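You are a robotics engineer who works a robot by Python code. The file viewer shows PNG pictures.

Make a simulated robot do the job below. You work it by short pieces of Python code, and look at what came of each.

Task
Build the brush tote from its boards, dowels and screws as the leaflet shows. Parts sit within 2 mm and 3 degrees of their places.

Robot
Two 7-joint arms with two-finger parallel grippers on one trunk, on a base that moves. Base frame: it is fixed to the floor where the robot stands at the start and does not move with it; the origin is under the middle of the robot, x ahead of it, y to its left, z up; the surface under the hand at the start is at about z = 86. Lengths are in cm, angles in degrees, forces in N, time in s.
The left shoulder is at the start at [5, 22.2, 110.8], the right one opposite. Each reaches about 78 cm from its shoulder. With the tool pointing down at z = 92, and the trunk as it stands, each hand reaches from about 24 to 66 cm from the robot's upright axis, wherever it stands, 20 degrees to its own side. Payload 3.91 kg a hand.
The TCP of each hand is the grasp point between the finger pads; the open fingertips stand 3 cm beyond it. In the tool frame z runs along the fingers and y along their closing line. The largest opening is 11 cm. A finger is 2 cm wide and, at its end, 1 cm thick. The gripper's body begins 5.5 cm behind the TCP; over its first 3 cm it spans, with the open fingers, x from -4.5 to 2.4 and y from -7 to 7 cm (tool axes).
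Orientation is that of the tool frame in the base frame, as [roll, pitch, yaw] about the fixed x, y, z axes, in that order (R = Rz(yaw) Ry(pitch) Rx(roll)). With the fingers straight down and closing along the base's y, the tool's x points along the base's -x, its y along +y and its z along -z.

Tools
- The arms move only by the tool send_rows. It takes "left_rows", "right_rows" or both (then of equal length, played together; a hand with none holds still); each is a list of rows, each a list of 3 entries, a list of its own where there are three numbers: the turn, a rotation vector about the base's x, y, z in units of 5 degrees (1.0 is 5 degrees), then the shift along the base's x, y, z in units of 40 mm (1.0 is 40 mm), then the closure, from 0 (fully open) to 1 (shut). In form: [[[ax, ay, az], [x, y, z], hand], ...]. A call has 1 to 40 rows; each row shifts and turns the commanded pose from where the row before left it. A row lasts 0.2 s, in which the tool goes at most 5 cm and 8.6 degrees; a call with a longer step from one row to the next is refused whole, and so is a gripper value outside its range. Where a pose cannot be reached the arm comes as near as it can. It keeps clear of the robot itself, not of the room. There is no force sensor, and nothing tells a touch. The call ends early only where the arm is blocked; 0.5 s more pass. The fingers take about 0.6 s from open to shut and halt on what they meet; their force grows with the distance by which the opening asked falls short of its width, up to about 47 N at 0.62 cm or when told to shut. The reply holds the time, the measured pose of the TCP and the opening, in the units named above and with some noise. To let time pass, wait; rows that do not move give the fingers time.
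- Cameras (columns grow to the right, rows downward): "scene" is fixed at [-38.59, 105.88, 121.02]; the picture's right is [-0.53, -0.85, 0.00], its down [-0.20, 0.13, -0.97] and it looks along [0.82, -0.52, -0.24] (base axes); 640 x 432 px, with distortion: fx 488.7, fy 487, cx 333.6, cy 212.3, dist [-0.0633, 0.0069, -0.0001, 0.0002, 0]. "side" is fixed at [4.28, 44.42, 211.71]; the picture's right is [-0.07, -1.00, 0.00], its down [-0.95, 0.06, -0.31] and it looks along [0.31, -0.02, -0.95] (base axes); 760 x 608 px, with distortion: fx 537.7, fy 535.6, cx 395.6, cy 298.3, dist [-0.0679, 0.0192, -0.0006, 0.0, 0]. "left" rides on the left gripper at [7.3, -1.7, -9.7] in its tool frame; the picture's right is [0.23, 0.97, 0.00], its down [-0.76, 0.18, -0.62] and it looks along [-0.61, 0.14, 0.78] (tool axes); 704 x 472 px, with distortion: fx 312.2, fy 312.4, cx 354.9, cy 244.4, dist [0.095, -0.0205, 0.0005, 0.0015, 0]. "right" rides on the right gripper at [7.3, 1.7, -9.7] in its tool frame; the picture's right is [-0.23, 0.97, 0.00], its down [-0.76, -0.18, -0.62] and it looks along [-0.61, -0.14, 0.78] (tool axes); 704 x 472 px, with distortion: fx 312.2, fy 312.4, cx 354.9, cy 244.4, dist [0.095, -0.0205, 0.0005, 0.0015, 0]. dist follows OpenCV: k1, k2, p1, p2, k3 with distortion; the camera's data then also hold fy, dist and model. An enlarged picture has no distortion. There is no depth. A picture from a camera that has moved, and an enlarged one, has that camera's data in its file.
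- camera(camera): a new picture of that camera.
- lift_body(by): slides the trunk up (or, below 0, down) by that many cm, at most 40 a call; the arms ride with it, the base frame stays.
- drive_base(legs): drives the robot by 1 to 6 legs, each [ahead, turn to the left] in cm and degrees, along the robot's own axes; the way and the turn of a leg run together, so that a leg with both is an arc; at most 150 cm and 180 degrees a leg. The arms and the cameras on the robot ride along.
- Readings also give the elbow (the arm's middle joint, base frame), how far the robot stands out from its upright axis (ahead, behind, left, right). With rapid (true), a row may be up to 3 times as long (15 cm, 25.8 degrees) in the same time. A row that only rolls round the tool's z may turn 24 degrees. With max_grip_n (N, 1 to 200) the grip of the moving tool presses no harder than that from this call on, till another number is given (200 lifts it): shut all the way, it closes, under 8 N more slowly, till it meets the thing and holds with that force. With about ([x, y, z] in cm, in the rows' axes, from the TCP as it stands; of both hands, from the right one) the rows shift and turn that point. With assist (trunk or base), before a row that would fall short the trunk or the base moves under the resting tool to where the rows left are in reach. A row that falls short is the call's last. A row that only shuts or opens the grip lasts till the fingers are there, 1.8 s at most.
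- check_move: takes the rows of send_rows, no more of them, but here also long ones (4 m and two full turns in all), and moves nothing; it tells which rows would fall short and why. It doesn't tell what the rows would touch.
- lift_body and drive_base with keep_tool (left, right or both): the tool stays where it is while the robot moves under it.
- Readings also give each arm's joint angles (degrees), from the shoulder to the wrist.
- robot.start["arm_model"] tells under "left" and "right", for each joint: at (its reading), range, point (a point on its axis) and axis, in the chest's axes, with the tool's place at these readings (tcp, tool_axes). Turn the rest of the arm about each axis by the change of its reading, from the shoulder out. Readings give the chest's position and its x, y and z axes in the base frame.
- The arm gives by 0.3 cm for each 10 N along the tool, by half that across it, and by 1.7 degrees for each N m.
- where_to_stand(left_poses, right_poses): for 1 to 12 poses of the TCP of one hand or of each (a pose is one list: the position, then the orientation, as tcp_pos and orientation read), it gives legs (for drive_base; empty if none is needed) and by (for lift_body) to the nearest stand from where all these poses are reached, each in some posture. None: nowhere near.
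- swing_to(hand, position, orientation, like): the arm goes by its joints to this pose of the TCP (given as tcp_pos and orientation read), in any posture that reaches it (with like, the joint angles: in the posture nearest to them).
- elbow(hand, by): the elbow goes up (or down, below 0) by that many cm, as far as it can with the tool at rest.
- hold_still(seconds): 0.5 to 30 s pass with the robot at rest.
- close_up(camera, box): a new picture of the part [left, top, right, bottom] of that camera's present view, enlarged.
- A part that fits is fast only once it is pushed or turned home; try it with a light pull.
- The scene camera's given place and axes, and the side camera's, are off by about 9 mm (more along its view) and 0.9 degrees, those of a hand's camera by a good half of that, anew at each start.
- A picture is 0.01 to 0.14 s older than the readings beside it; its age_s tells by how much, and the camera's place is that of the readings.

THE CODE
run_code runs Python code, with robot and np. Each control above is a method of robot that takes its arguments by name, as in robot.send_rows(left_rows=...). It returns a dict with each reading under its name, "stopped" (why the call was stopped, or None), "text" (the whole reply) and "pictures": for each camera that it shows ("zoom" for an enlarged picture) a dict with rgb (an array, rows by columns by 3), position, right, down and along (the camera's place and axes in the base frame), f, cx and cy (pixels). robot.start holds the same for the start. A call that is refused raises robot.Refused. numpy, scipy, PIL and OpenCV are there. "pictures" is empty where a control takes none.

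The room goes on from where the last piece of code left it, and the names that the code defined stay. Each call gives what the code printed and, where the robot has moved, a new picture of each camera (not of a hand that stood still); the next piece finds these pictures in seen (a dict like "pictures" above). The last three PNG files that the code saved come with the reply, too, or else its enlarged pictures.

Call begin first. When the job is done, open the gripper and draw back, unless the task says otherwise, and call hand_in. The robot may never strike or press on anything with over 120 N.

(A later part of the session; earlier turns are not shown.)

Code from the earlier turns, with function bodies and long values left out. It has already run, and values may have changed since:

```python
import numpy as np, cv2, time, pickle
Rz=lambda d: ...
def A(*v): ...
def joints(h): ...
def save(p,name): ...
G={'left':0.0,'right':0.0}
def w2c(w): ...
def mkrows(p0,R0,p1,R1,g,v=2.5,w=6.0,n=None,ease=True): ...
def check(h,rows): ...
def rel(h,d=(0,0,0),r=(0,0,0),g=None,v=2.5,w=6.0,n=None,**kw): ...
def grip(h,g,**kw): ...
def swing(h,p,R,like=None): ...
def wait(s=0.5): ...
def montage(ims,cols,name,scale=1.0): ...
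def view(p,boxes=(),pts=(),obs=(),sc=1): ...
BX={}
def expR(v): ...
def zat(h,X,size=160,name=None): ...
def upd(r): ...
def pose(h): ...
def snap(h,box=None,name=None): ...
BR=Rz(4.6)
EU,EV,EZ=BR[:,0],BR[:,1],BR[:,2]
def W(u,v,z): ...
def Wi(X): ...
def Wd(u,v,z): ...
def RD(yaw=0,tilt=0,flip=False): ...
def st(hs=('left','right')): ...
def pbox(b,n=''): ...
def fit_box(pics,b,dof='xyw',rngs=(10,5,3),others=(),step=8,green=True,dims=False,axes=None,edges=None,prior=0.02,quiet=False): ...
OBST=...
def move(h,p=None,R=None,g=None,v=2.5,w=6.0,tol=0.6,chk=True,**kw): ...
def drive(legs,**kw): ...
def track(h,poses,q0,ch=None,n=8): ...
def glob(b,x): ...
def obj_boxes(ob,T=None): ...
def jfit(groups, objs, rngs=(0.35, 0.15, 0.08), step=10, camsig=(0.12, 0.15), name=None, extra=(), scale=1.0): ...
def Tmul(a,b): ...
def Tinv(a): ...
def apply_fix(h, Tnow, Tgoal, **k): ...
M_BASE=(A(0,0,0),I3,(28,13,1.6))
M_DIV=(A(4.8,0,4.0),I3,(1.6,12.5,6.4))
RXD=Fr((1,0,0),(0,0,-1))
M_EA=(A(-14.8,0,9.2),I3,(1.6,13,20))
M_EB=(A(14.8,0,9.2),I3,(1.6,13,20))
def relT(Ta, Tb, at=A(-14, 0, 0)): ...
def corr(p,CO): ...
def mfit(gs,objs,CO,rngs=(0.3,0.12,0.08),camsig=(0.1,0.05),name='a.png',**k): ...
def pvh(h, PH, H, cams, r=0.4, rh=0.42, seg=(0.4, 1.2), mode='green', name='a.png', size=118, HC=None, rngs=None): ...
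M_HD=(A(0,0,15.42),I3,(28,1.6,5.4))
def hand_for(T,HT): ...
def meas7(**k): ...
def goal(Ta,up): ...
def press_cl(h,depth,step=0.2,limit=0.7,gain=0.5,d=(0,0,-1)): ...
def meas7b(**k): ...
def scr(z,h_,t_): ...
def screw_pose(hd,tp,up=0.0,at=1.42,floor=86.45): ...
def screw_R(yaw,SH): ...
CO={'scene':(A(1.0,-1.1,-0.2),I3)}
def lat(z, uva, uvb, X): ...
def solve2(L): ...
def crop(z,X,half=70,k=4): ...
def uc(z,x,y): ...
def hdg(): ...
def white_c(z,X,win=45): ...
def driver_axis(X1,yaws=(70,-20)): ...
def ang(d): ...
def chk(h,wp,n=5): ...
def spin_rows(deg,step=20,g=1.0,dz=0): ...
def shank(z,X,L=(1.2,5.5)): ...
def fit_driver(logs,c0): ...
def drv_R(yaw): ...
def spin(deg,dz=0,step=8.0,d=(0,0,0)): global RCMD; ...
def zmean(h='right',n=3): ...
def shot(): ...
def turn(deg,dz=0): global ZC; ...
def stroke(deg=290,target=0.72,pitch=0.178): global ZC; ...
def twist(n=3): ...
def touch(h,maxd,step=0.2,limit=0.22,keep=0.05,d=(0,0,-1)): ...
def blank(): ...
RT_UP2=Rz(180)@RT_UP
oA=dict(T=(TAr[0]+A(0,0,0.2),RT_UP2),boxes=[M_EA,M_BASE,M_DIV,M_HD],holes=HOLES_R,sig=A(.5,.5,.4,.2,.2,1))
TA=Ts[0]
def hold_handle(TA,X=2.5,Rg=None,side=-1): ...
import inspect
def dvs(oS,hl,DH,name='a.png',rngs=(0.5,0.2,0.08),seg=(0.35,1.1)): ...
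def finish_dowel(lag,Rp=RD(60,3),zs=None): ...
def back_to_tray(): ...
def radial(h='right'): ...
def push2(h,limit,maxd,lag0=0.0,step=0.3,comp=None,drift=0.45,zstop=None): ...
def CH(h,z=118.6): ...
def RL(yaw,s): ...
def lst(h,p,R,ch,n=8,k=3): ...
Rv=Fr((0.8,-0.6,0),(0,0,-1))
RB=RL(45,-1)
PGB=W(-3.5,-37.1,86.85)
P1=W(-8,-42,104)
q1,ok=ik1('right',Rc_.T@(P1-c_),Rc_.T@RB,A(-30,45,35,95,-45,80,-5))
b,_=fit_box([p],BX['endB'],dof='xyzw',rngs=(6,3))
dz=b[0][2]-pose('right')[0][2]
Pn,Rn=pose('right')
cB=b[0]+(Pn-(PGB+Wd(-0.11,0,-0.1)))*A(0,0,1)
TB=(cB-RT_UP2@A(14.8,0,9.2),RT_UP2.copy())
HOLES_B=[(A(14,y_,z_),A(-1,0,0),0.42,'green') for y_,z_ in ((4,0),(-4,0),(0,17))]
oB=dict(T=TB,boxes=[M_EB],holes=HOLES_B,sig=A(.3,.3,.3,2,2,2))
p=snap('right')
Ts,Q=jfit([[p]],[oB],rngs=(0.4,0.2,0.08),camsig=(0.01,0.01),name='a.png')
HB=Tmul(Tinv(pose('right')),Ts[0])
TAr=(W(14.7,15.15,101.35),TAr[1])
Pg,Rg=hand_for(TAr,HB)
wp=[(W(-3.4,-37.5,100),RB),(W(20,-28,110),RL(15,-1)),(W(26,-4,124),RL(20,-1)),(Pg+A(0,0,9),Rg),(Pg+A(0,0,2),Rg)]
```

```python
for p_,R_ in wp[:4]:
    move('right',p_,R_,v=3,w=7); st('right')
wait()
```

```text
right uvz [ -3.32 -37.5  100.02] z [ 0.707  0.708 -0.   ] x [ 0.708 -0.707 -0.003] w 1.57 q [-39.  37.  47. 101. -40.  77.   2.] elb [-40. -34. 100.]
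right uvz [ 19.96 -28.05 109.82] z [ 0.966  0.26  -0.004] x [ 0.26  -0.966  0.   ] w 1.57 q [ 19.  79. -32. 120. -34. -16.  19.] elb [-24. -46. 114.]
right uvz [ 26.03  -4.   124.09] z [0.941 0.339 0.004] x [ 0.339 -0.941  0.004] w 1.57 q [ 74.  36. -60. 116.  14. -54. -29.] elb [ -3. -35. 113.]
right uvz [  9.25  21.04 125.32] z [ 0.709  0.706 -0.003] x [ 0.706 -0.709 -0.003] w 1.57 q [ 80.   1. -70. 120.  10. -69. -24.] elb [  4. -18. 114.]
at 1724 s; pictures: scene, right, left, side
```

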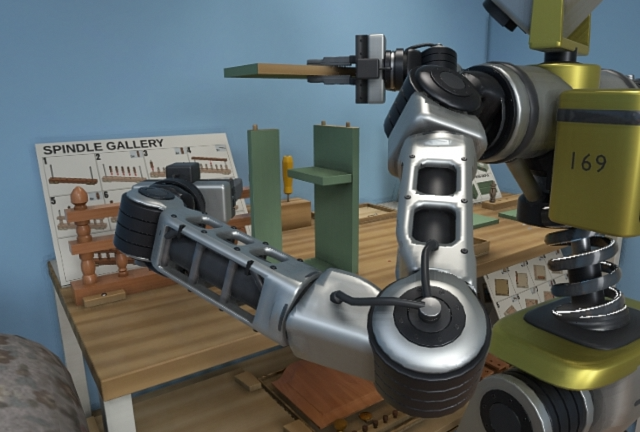

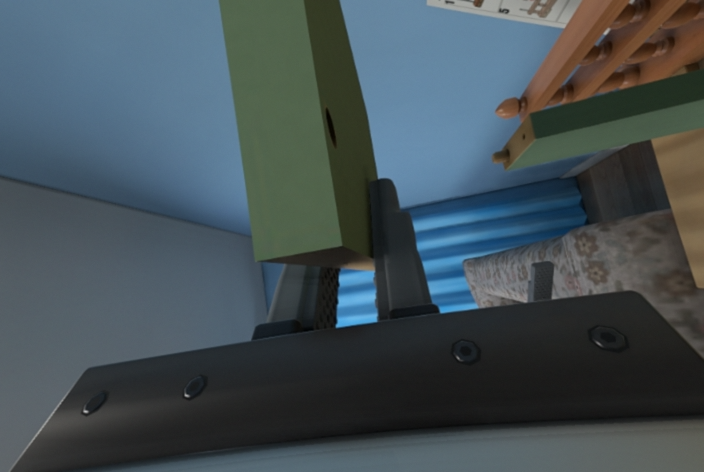

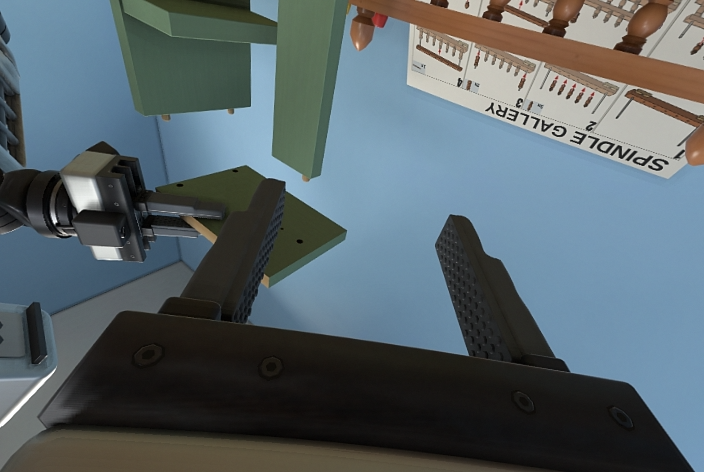

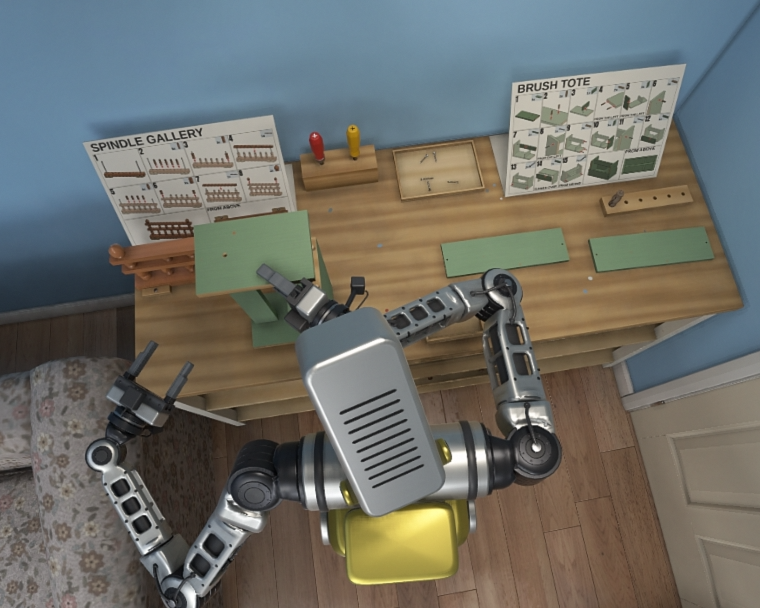

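```python
Rv2=Rz(-13)@expR(Rv[:,1]*12)@Rv
print(BR.T@Rv2[:,2])
if (BR.T@Rv2[:,2])[2]<0: Rv2=Rz(-13)@expR(-Rv[:,1]*12)@Rv
Pl=W(3,44,108)
if chk('left',[(Pl,Rv2)]): move('left',Pl,Rv2,v=2,w=5)
move('right',Pg+A(0,0,2.3),Rg,v=1.5); wait(); st()
PINS_R=oA.get('pins'); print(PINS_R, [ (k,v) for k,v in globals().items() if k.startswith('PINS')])
Cw=glob(TAr,A(14.5,0,8.5))
zl=zat('left',Cw,330); zs=zat('scene',Cw,150); pr=snap('right')
oB['T']=Tmul(pose('right'),HB); oR=dict(oA,T=TAr,holes=[])
montage([view(corr(q_,CO),obj_boxes(oR)+obj_boxes(oB)) for q_ in (zl,zs,pr)],2,'a.png')
```

```text
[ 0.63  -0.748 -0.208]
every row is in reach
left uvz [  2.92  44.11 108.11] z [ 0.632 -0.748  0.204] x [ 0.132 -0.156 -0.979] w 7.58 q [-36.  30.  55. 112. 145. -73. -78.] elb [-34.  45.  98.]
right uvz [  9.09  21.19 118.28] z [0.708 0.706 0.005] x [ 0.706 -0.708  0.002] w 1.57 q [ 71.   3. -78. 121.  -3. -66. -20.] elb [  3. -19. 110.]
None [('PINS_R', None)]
at 1727 s; pictures: scene, right, left, side, a.png
```

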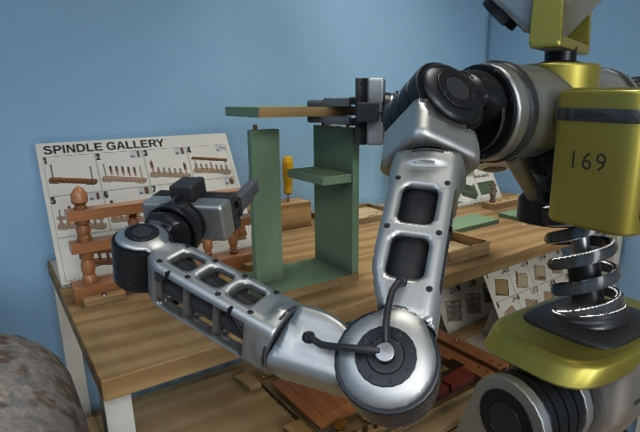

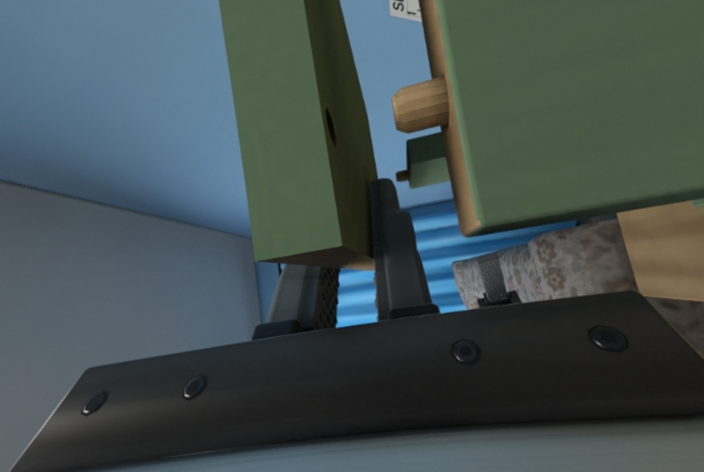

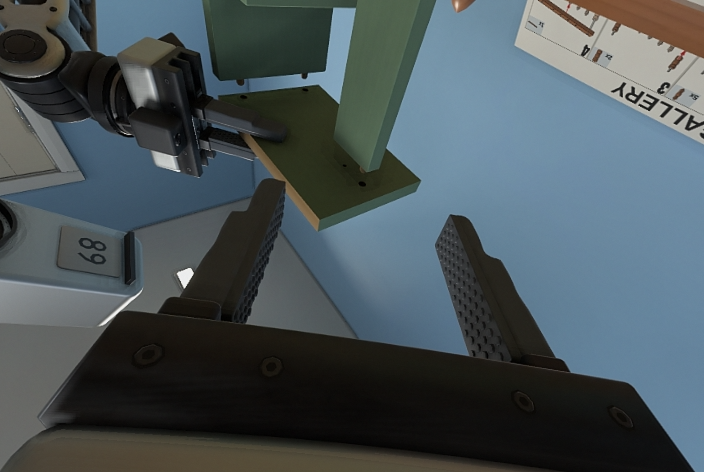

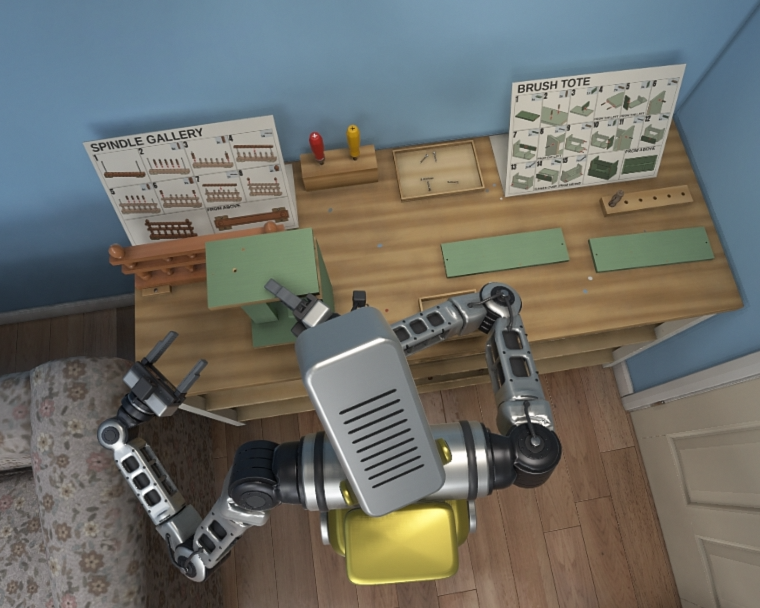

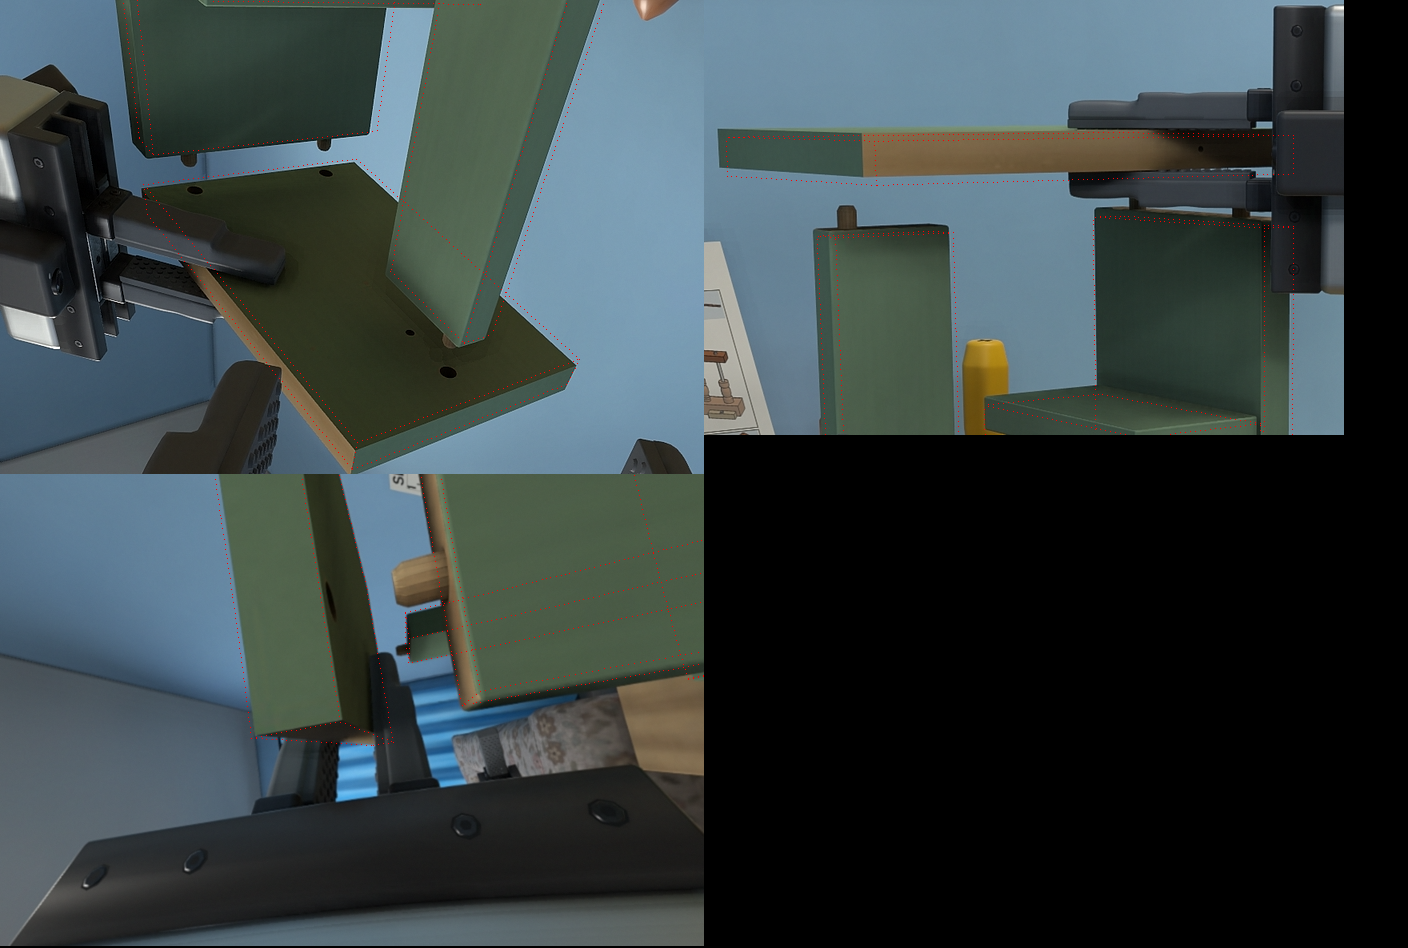

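```python
CO['right']=(np.zeros(3),np.eye(3)); CO['left']=(np.zeros(3),np.eye(3)); CO['scene']=(CO['scene'][0]+A(0,0,-0.25)+0.15*A(-0.53,-0.85,0),CO['scene'][1])
oR=dict(oA,T=TAr,holes=[],sig=A(.3,.3,.3,.3,.3,1.0)); oB['sig']=A(.2,.2,.2,.7,.7,.7)
def meas10(rngs=(0.3,0.12,0.08),camsig=(0.1,0.05),name='a.png'):
    oB['T']=Tmul(pose('right'),HB); Cw=glob(oR['T'],A(14.3,0,8.5))
    gs=[[snap('right')],[zat('left',Cw,330),zat('left',glob(oR['T'],A(14.5,0,0)),150)],[zat('scene',Cw,150)]]
    Ts=mfit(gs,[oR,oB],CO,rngs=rngs,camsig=camsig,name=name)
    for nm,at in (('near',A(14,-4,0)),('far',A(14,4,0)),('handle',A(14,0,17))): print(nm,end=''); relT(Ts[0],Ts[1],at=at)
    return Ts
Ts=meas10(rngs=(0.6,0.35,0.15,0.08),camsig=(0.3,0.2)); print({k:(BR.T@v[0]).round(2) for k,v in CO.items()})
```

```text
jfit edges 949 pins 0 holes 5 med 0.010 inl 0.97
near  off [0.109 0.244 2.176] turn [ 0.42 -0.13  0.58]
far  off [0.11  0.326 2.193] turn [ 0.42 -0.13  0.58]
handle  off [-0.064  0.286  2.308] turn [ 0.42 -0.13  0.58]
{'scene': array([ 1.24, -1.28,  0.04]), 'left': array([ 0.03, -0.  , -0.28]), 'right': array([ 0.04,  0.13, -0.05])}
at 1727 s; pictures: a.png
```

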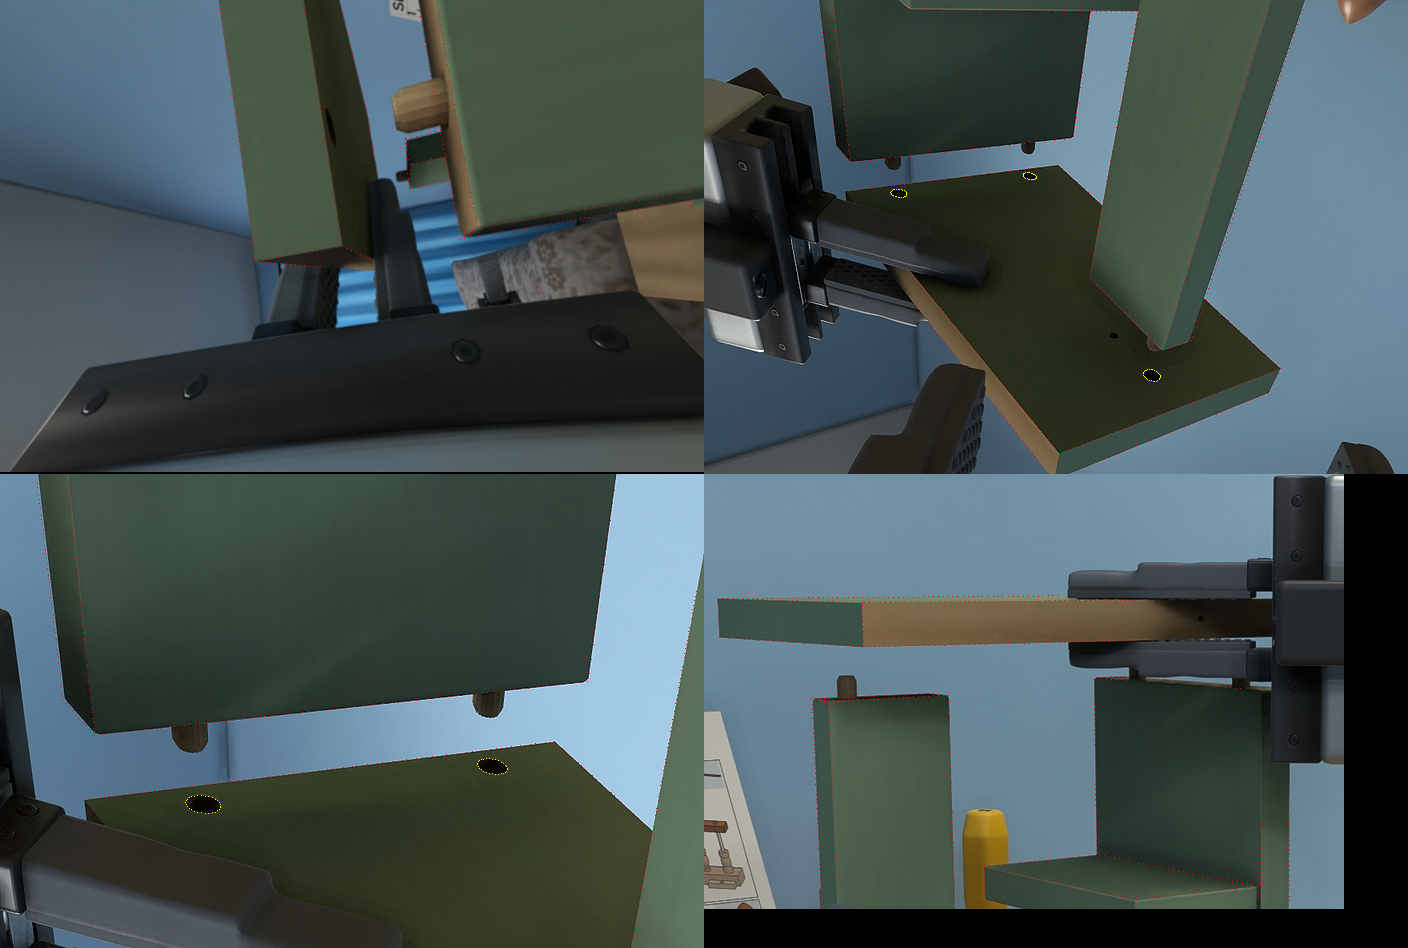

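```python
HB=Tmul(Tinv(pose('right')),Ts[1])
apply_fix('right',Ts[1],(Ts[0][0]+EZ*1.25,Ts[0][1]),v=0.5,w=1); wait()
Ts=meas10()
```

```text
fix [-0.14  -0.387 -0.935] turn [-0.42  0.13 -0.58]
  jfit edges 951 pins 0 holes 4 med 0.007 inl 0.97
near  off [0.009 0.013 1.245] turn [0.28 0.21 0.04]
far  off [0.009 0.02  1.215] turn [0.28 0.21 0.04]
handle  off [-0.004  0.016  1.312] turn [0.28 0.21 0.04]
at 1728 s; pictures: scene, right, side, a.png
```

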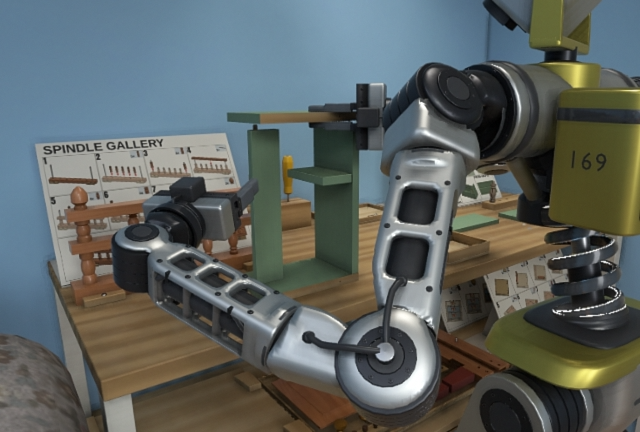

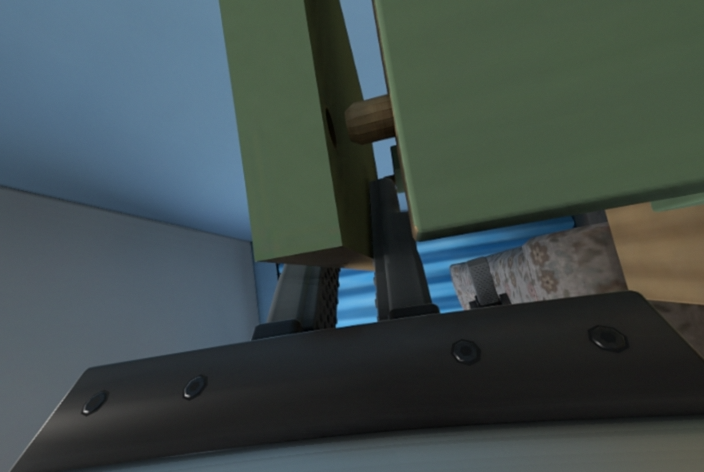

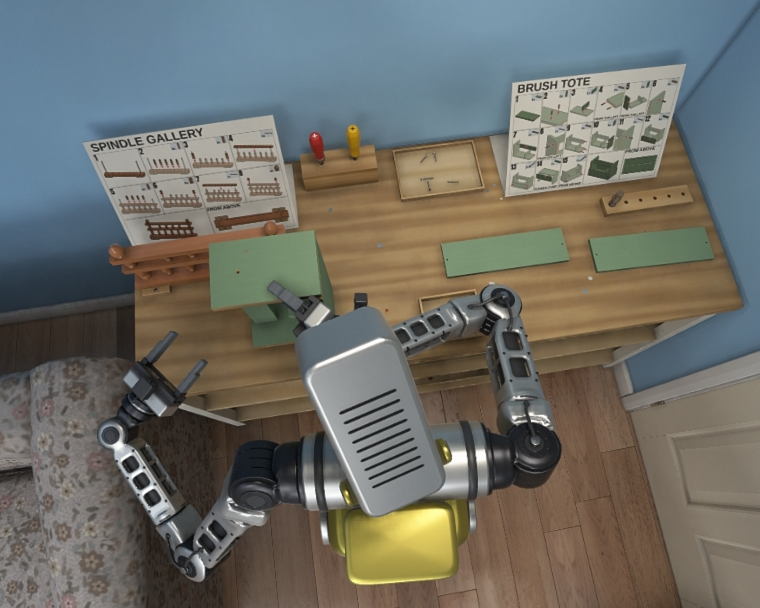

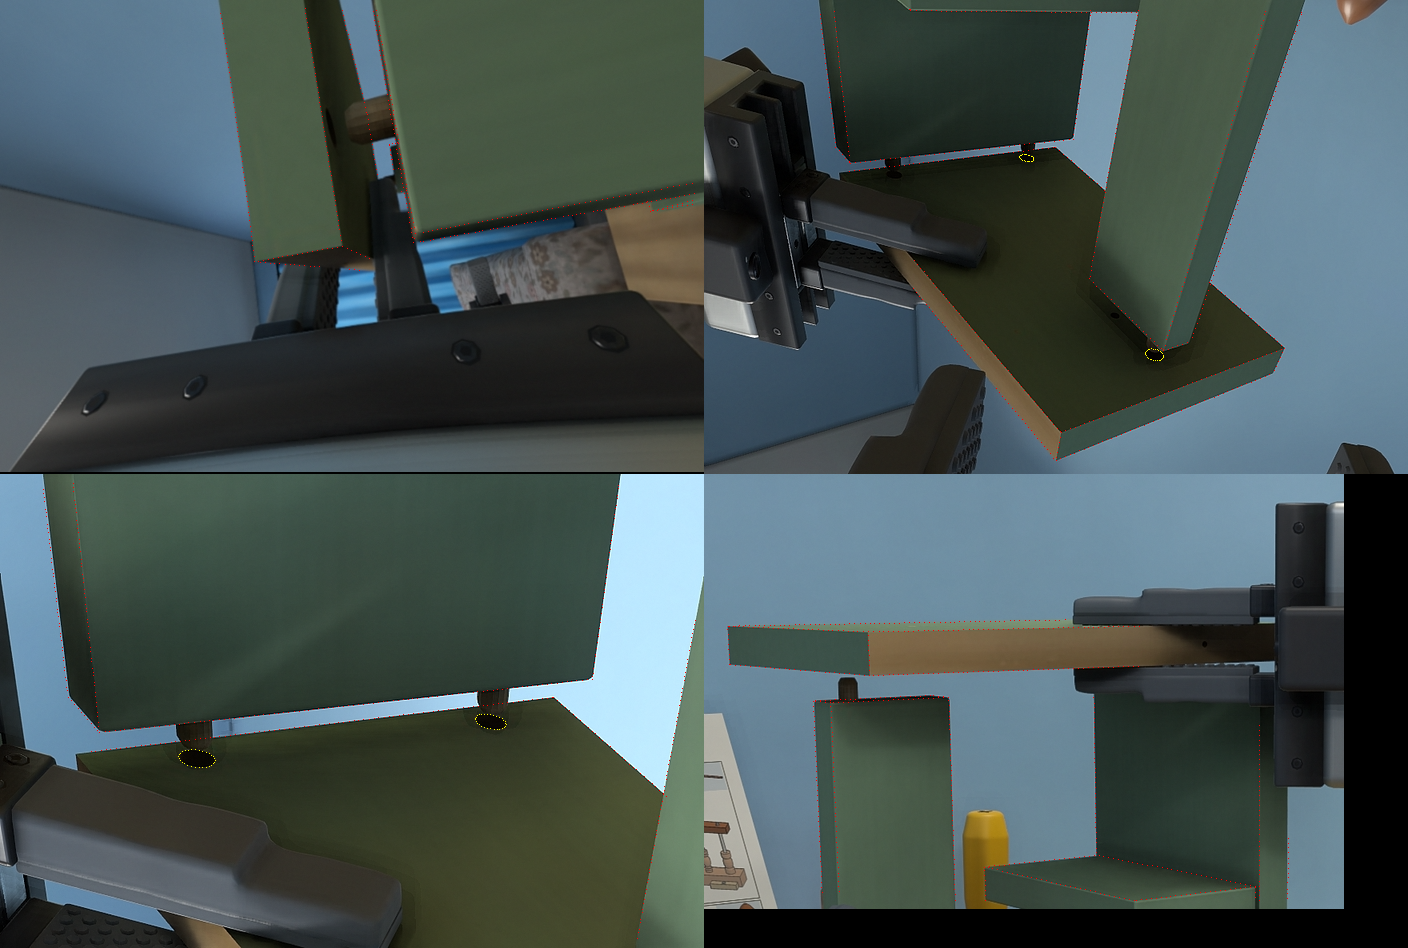

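```python
apply_fix('right',Ts[1],(Ts[0][0]+EZ*1.15,Ts[0][1]),v=0.5,w=1); wait()
d_,lag,side=press_cl('right',1.2,step=0.15,limit=0.35); wait()
HB=Tmul(Tinv(pose('right')),(Ts[0][0]+EZ*(1.15-d_+lag),Ts[0][1]))
Ts=meas10(); st('right')
```

```text
fix [ 0.042 -0.085 -0.08 ] turn [-0.28 -0.21 -0.04]
press (sent,lag): [(0.15, -0.1), (0.3, -0.07), (0.45, 0.06), (0.6, 0.17), (0.75, 0.1), (0.9, 0.23), (1.05, 0.38)] drift [-0.04  0.05  0.  ] sent aside [-0.08  0.21  0.  ]
  jfit edges 868 pins 0 holes 0 med 0.008 inl 0.93
near  off [-0.022 -0.019  0.527] turn [ 0.03 -0.76  0.4 ]
far  off [-0.022  0.037  0.633] turn [ 0.03 -0.76  0.4 ]
handle  off [-0.142  0.012  0.593] turn [ 0.03 -0.76  0.4 ]
right uvz [  9.    21.15 116.82] z [0.716 0.698 0.01 ] x [ 0.698 -0.716  0.013] w 1.57 q [ 69.   4. -80. 121.  -7. -66. -20.] elb [  2. -19. 109.]
at 1733 s; pictures: scene, right, side, a.png
```

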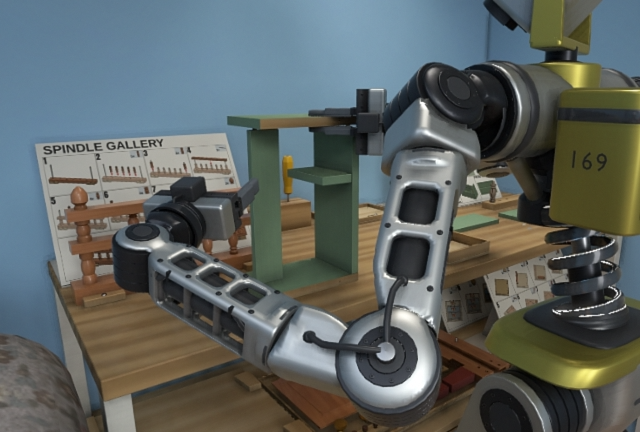

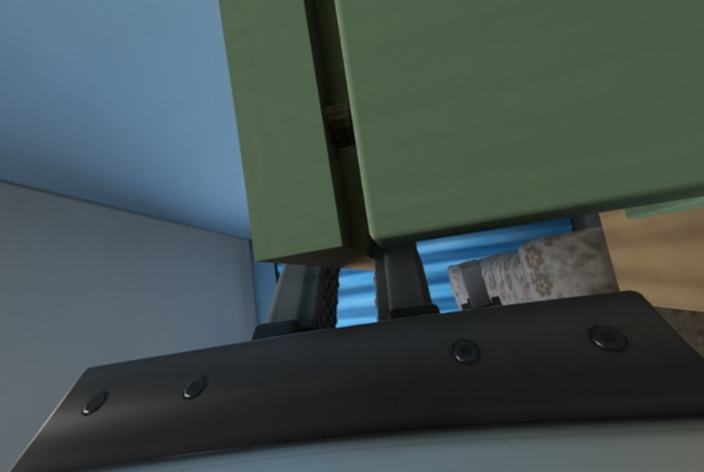

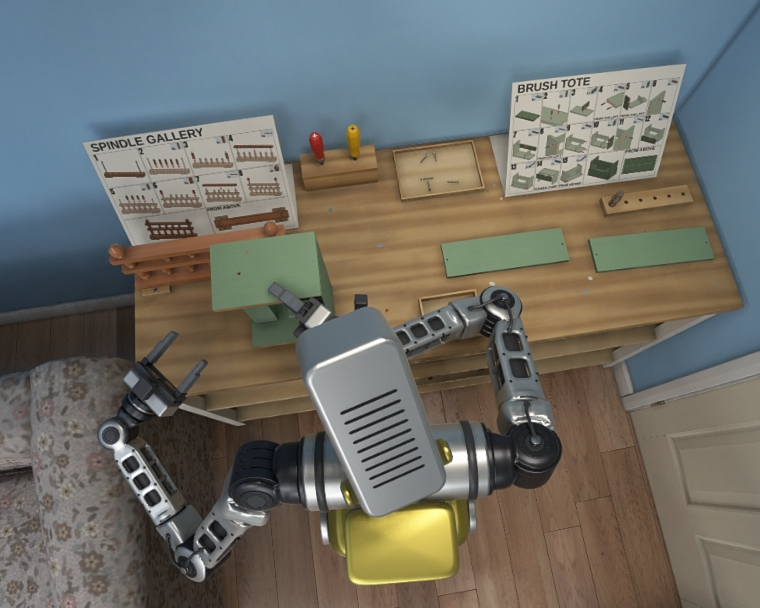

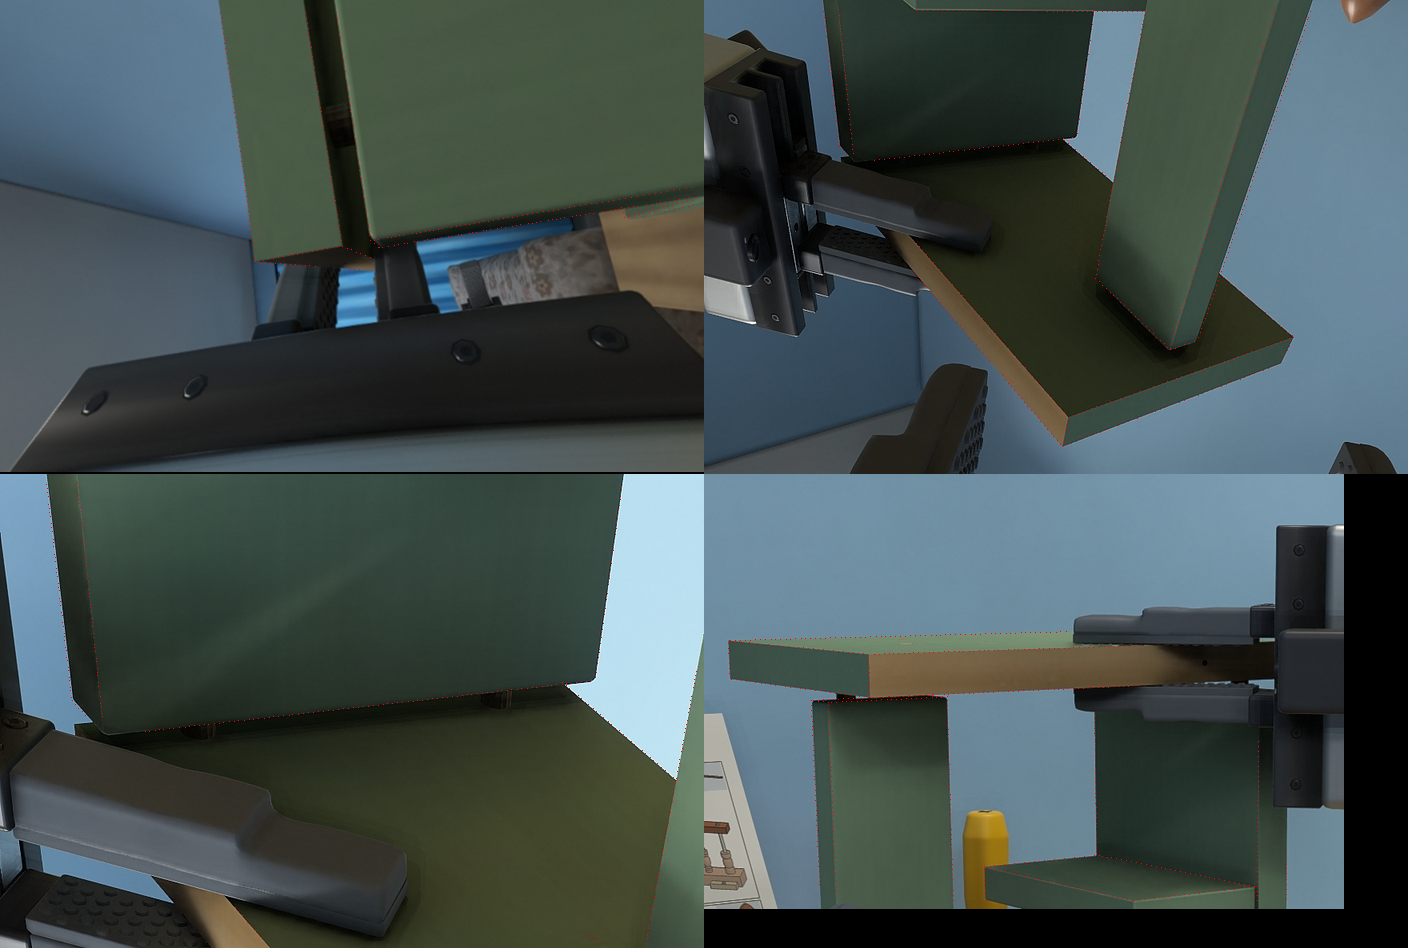

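```python
rel('right',EZ*(lag-0.05)-side*0.5,v=0.4); wait()
grip('right',w2c(2.3)); grip('right',w2c(3.6)); wait()
Rn=pose('right')[1]; d=-Rn[:,2]*A(1,1,0)
print(check('right',mkrows(*pose('right'),pose('right')[0]+Wd(-8,-1,0),Rn,G['right'],n=5,ease=False))[:200])
rel('right',Wd(-7.5,-1,0),v=1.2); wait(); st('right')
Cw=glob(oR['T'],A(14.3,0,8.5))
gs=[[zat('left',Cw,330),zat('left',glob(oR['T'],A(14.5,0,0)),150)],[zat('scene',Cw,150)]]
Ts=mfit(gs,[oR,oB],CO)
for nm,at in (('near',A(14,-4,0)),('far',A(14,4,0)),('handle',A(14,0,17))): print(nm,end=''); relT(Ts[0],Ts[1],at=at)
```

```text
every row is in reach
right uvz [  1.5   20.05 116.64] z [ 0.717  0.697 -0.001] x [ 0.697 -0.717  0.011] w 3.56 q [ 67.  -1. -84. 133. -10. -82. -21.] elb [  2. -17. 107.]
  jfit edges 861 pins 0 holes 0 med 0.005 inl 0.95
near  off [-0.034 -0.013  0.556] turn [ 0.   -0.38  0.4 ]
far  off [-0.033  0.042  0.608] turn [ 0.   -0.38  0.4 ]
handle  off [-0.152  0.017  0.585] turn [ 0.   -0.38  0.4 ]
at 1739 s; pictures: scene, right, side, a.png
```

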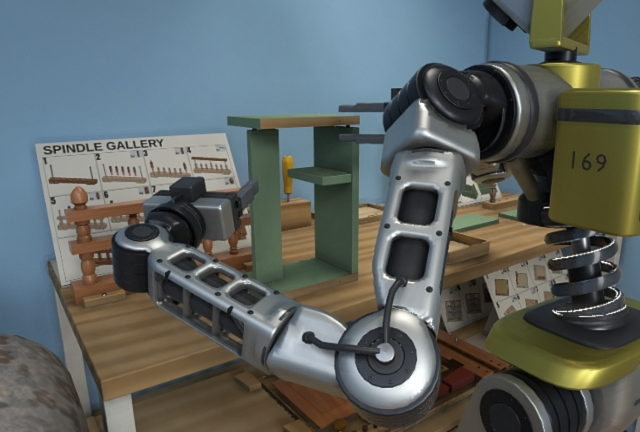

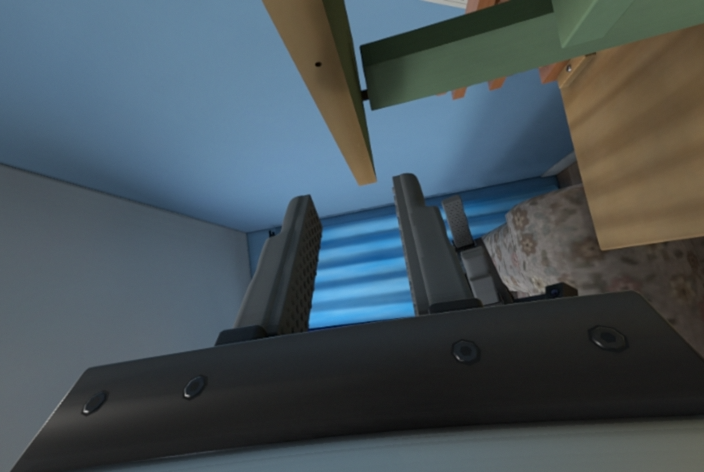

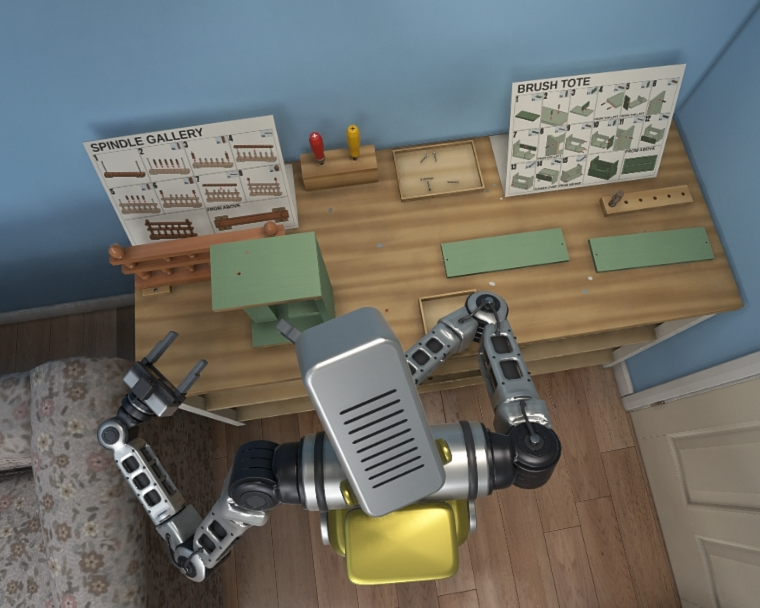

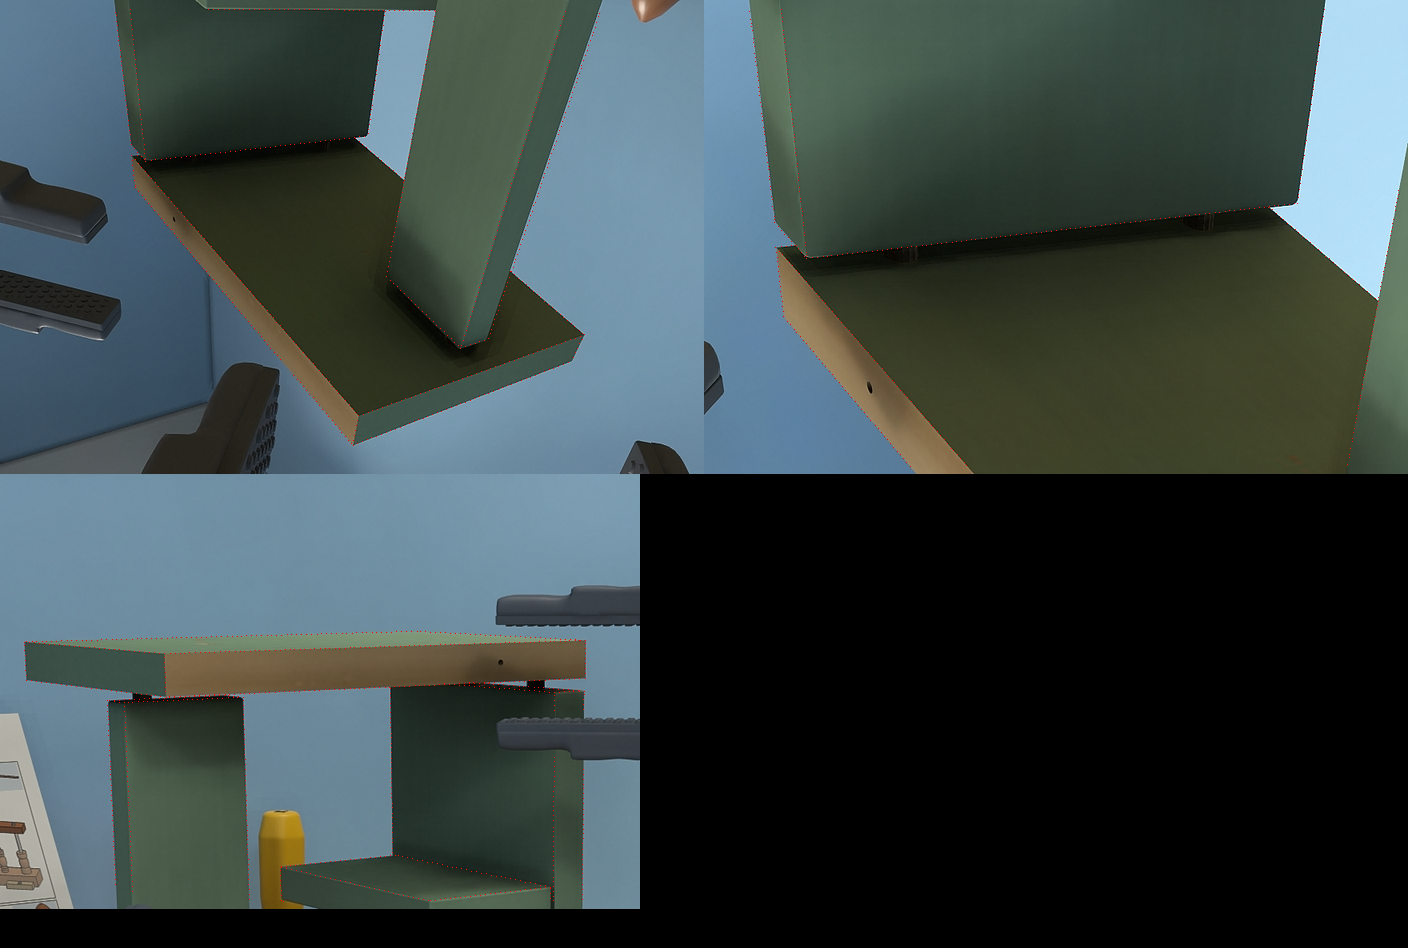

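```python
OBST['asm']=(8.3,21.5,14.3,34.4,86,118)
wp=[(W(1.5,20,128),RL(45,-1)),(W(24,2,128),RL(25,-1)),(W(31,-6,112),RD(30,25))]
print(track('right',wp,joints('right')))
assert chk('right',wp,n=8)
for p_,R_ in wp: move('right',p_,R_,v=3,w=8)
move('left',W(2,46,108),Rv,v=2); st()
```

```text
[(11, [85, -5, -66, 131, 13, -87, -22]), (13, [81, 28, -61, 115, 19, -59, -31]), (21, [82, 15, -52, 68, 63, -94, 8])]
every row is in reach
left uvz [  1.96  46.06 108.03] z [ 0.799 -0.601  0.008] x [ 0.004 -0.008 -1.   ] w 7.58 q [-45.  28.  64. 120. 136. -63. -70.] elb [-38.  45. 100.]
right uvz [ 31.03  -6.17 112.15] z [ 0.37   0.209 -0.905] x [-0.785 -0.45  -0.425] w 3.56 q [  73.    4.  -28.   67.   39. -106.   -1.] elb [  3. -20. 112.]
at 1748 s; pictures: scene, right, left, side
```

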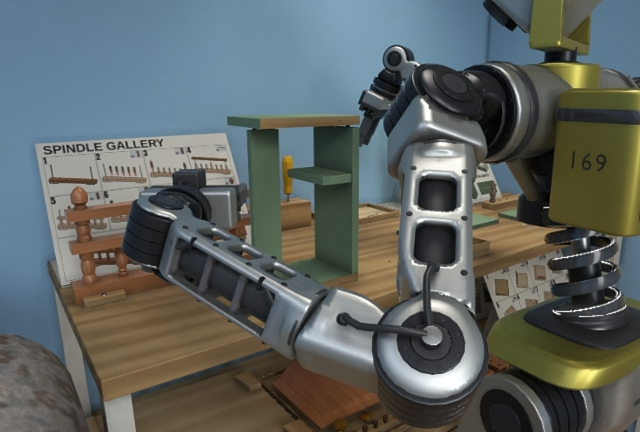

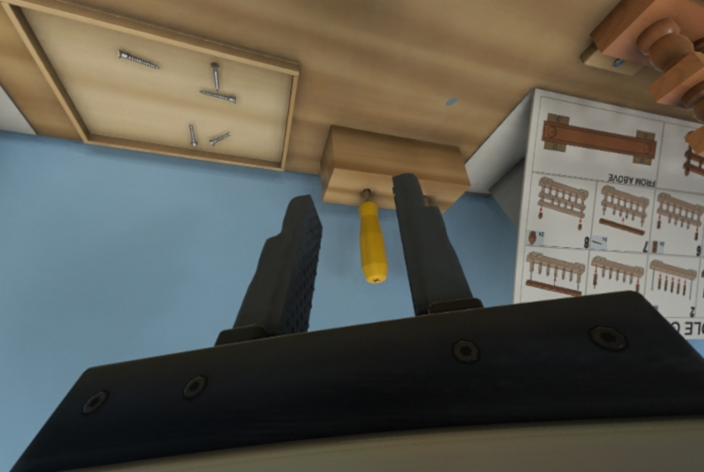

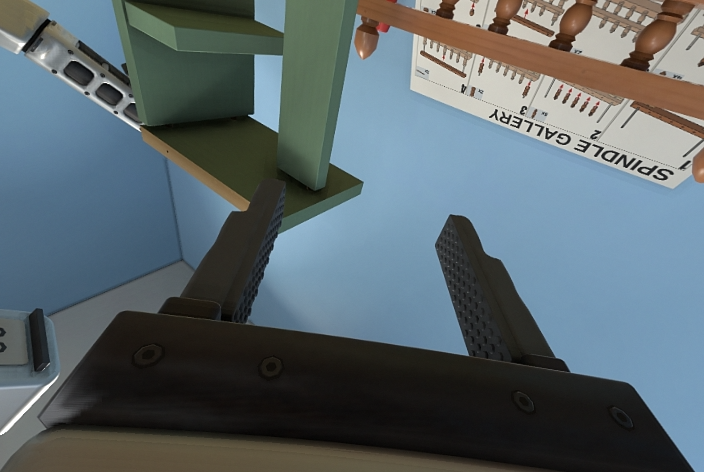

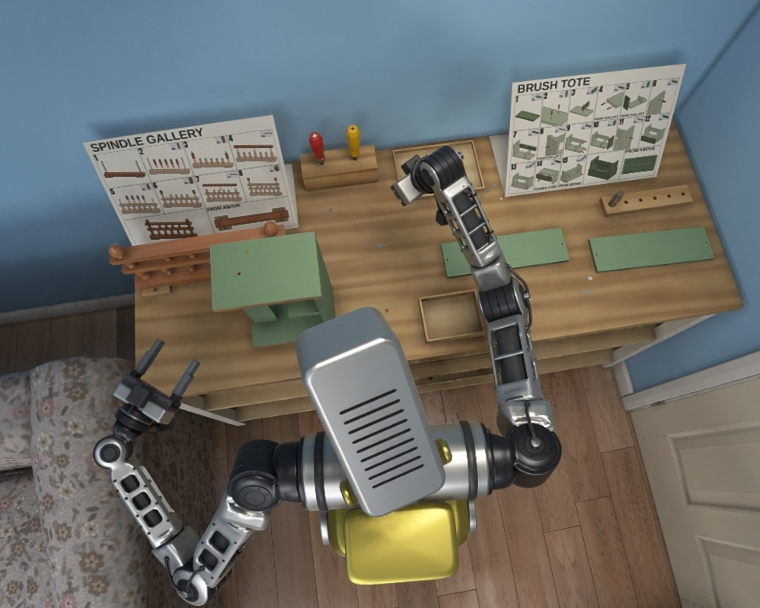

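```python
r=robot.elbow(hand='right',by=14); upd(r); st('right')
drive([[0,45-hdg()]],keep_tool='both'); st()
```

```text
right uvz [ 31.03  -6.24 112.09] z [ 0.368  0.21  -0.906] x [-0.787 -0.449 -0.424] w 3.56 q [105.  21. -96.  67.  98. -71.  12.] elb [  1. -28. 126.]
robot [-28.6   6.  119. ] 45.5 None
left uvz [  1.78  46.24 108.05] z [ 0.808 -0.589  0.006] x [ 0.004 -0.005 -1.   ] w 7.58 q [ 38.  33. -32.  92. 123. -55. -67.] elb [-40.  48. 100.]
right uvz [ 31.12  -5.66 112.27] z [ 0.361  0.211 -0.908] x [-0.784 -0.459 -0.418] w 3.56 q [119. 104. -92. 114.  84. -94.  23.] elb [  8. -30. 116.]
at 1758 s; pictures: scene, right, left, side
```

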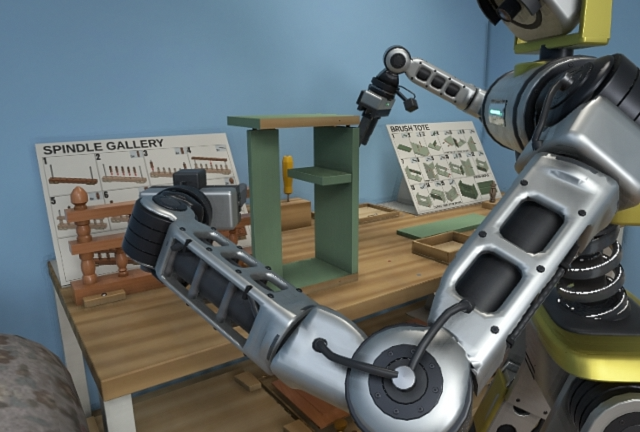

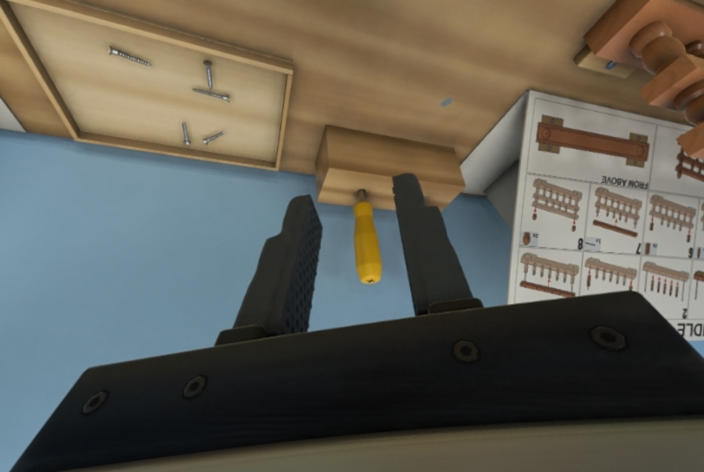

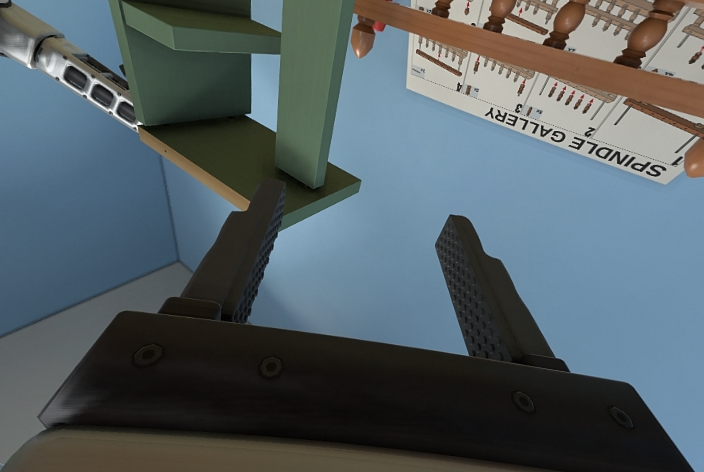

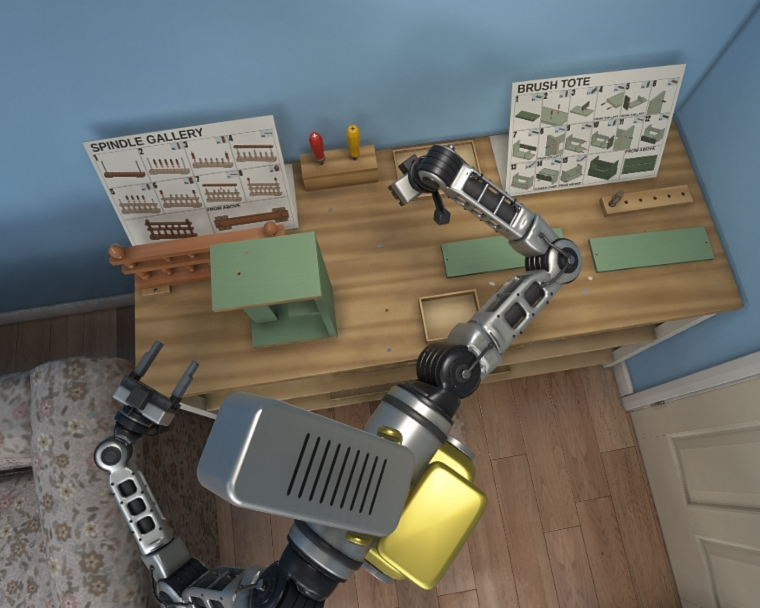

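```python
wp=[(W(1,40,106),Rz(-15)@RXD),(W(3,30.6,104.2),RXD),(W(14.2,30.6,104.2),RXD)]
print(track('left',wp,joints('left'))); assert chk('left',wp)
for p_,R_ in wp[:2]: move('left',p_,R_,v=2.5,w=6)
wait(); p=snap('left'); oA2=dict(T=TA,boxes=[M_EA,M_BASE,M_DIV,M_HD],sig=A(.4,.4,.1,.1,.1,.6))
Ts,Q=jfit([[p]],[oA2],rngs=(0.5,0.2,0.08),camsig=(0.01,0.01),name='a.png'); relT(TA,Ts[0],at=A(2.5,0,15.4)); TA=Ts[0]; print(Wi(TA[0])); st('left')
```

```text
[(26, [25, 38, -38, 118, 77, -22, -28]), (17, [2, 6, -37, 127, 16, -35, -7]), (19, [19, -4, -41, 103, 9, -30, 1])]
every row is in reach
  jfit edges 170 pins 0 holes 0 med 0.020 inl 0.82
  off [-0.086 -0.1    0.079] turn [ 0.08 -0.02 -0.05]
[ 14.785  15.072 101.747]
left uvz [  3.03  30.64 104.15] z [ 1.    -0.001  0.003] x [ 0.003 -0.001 -1.   ] w 7.58 q [  3.   8. -38. 128.  14. -34.  -3.] elb [-41.  30.  89.]
at 1762 s; pictures: scene, left, side, a.png
```

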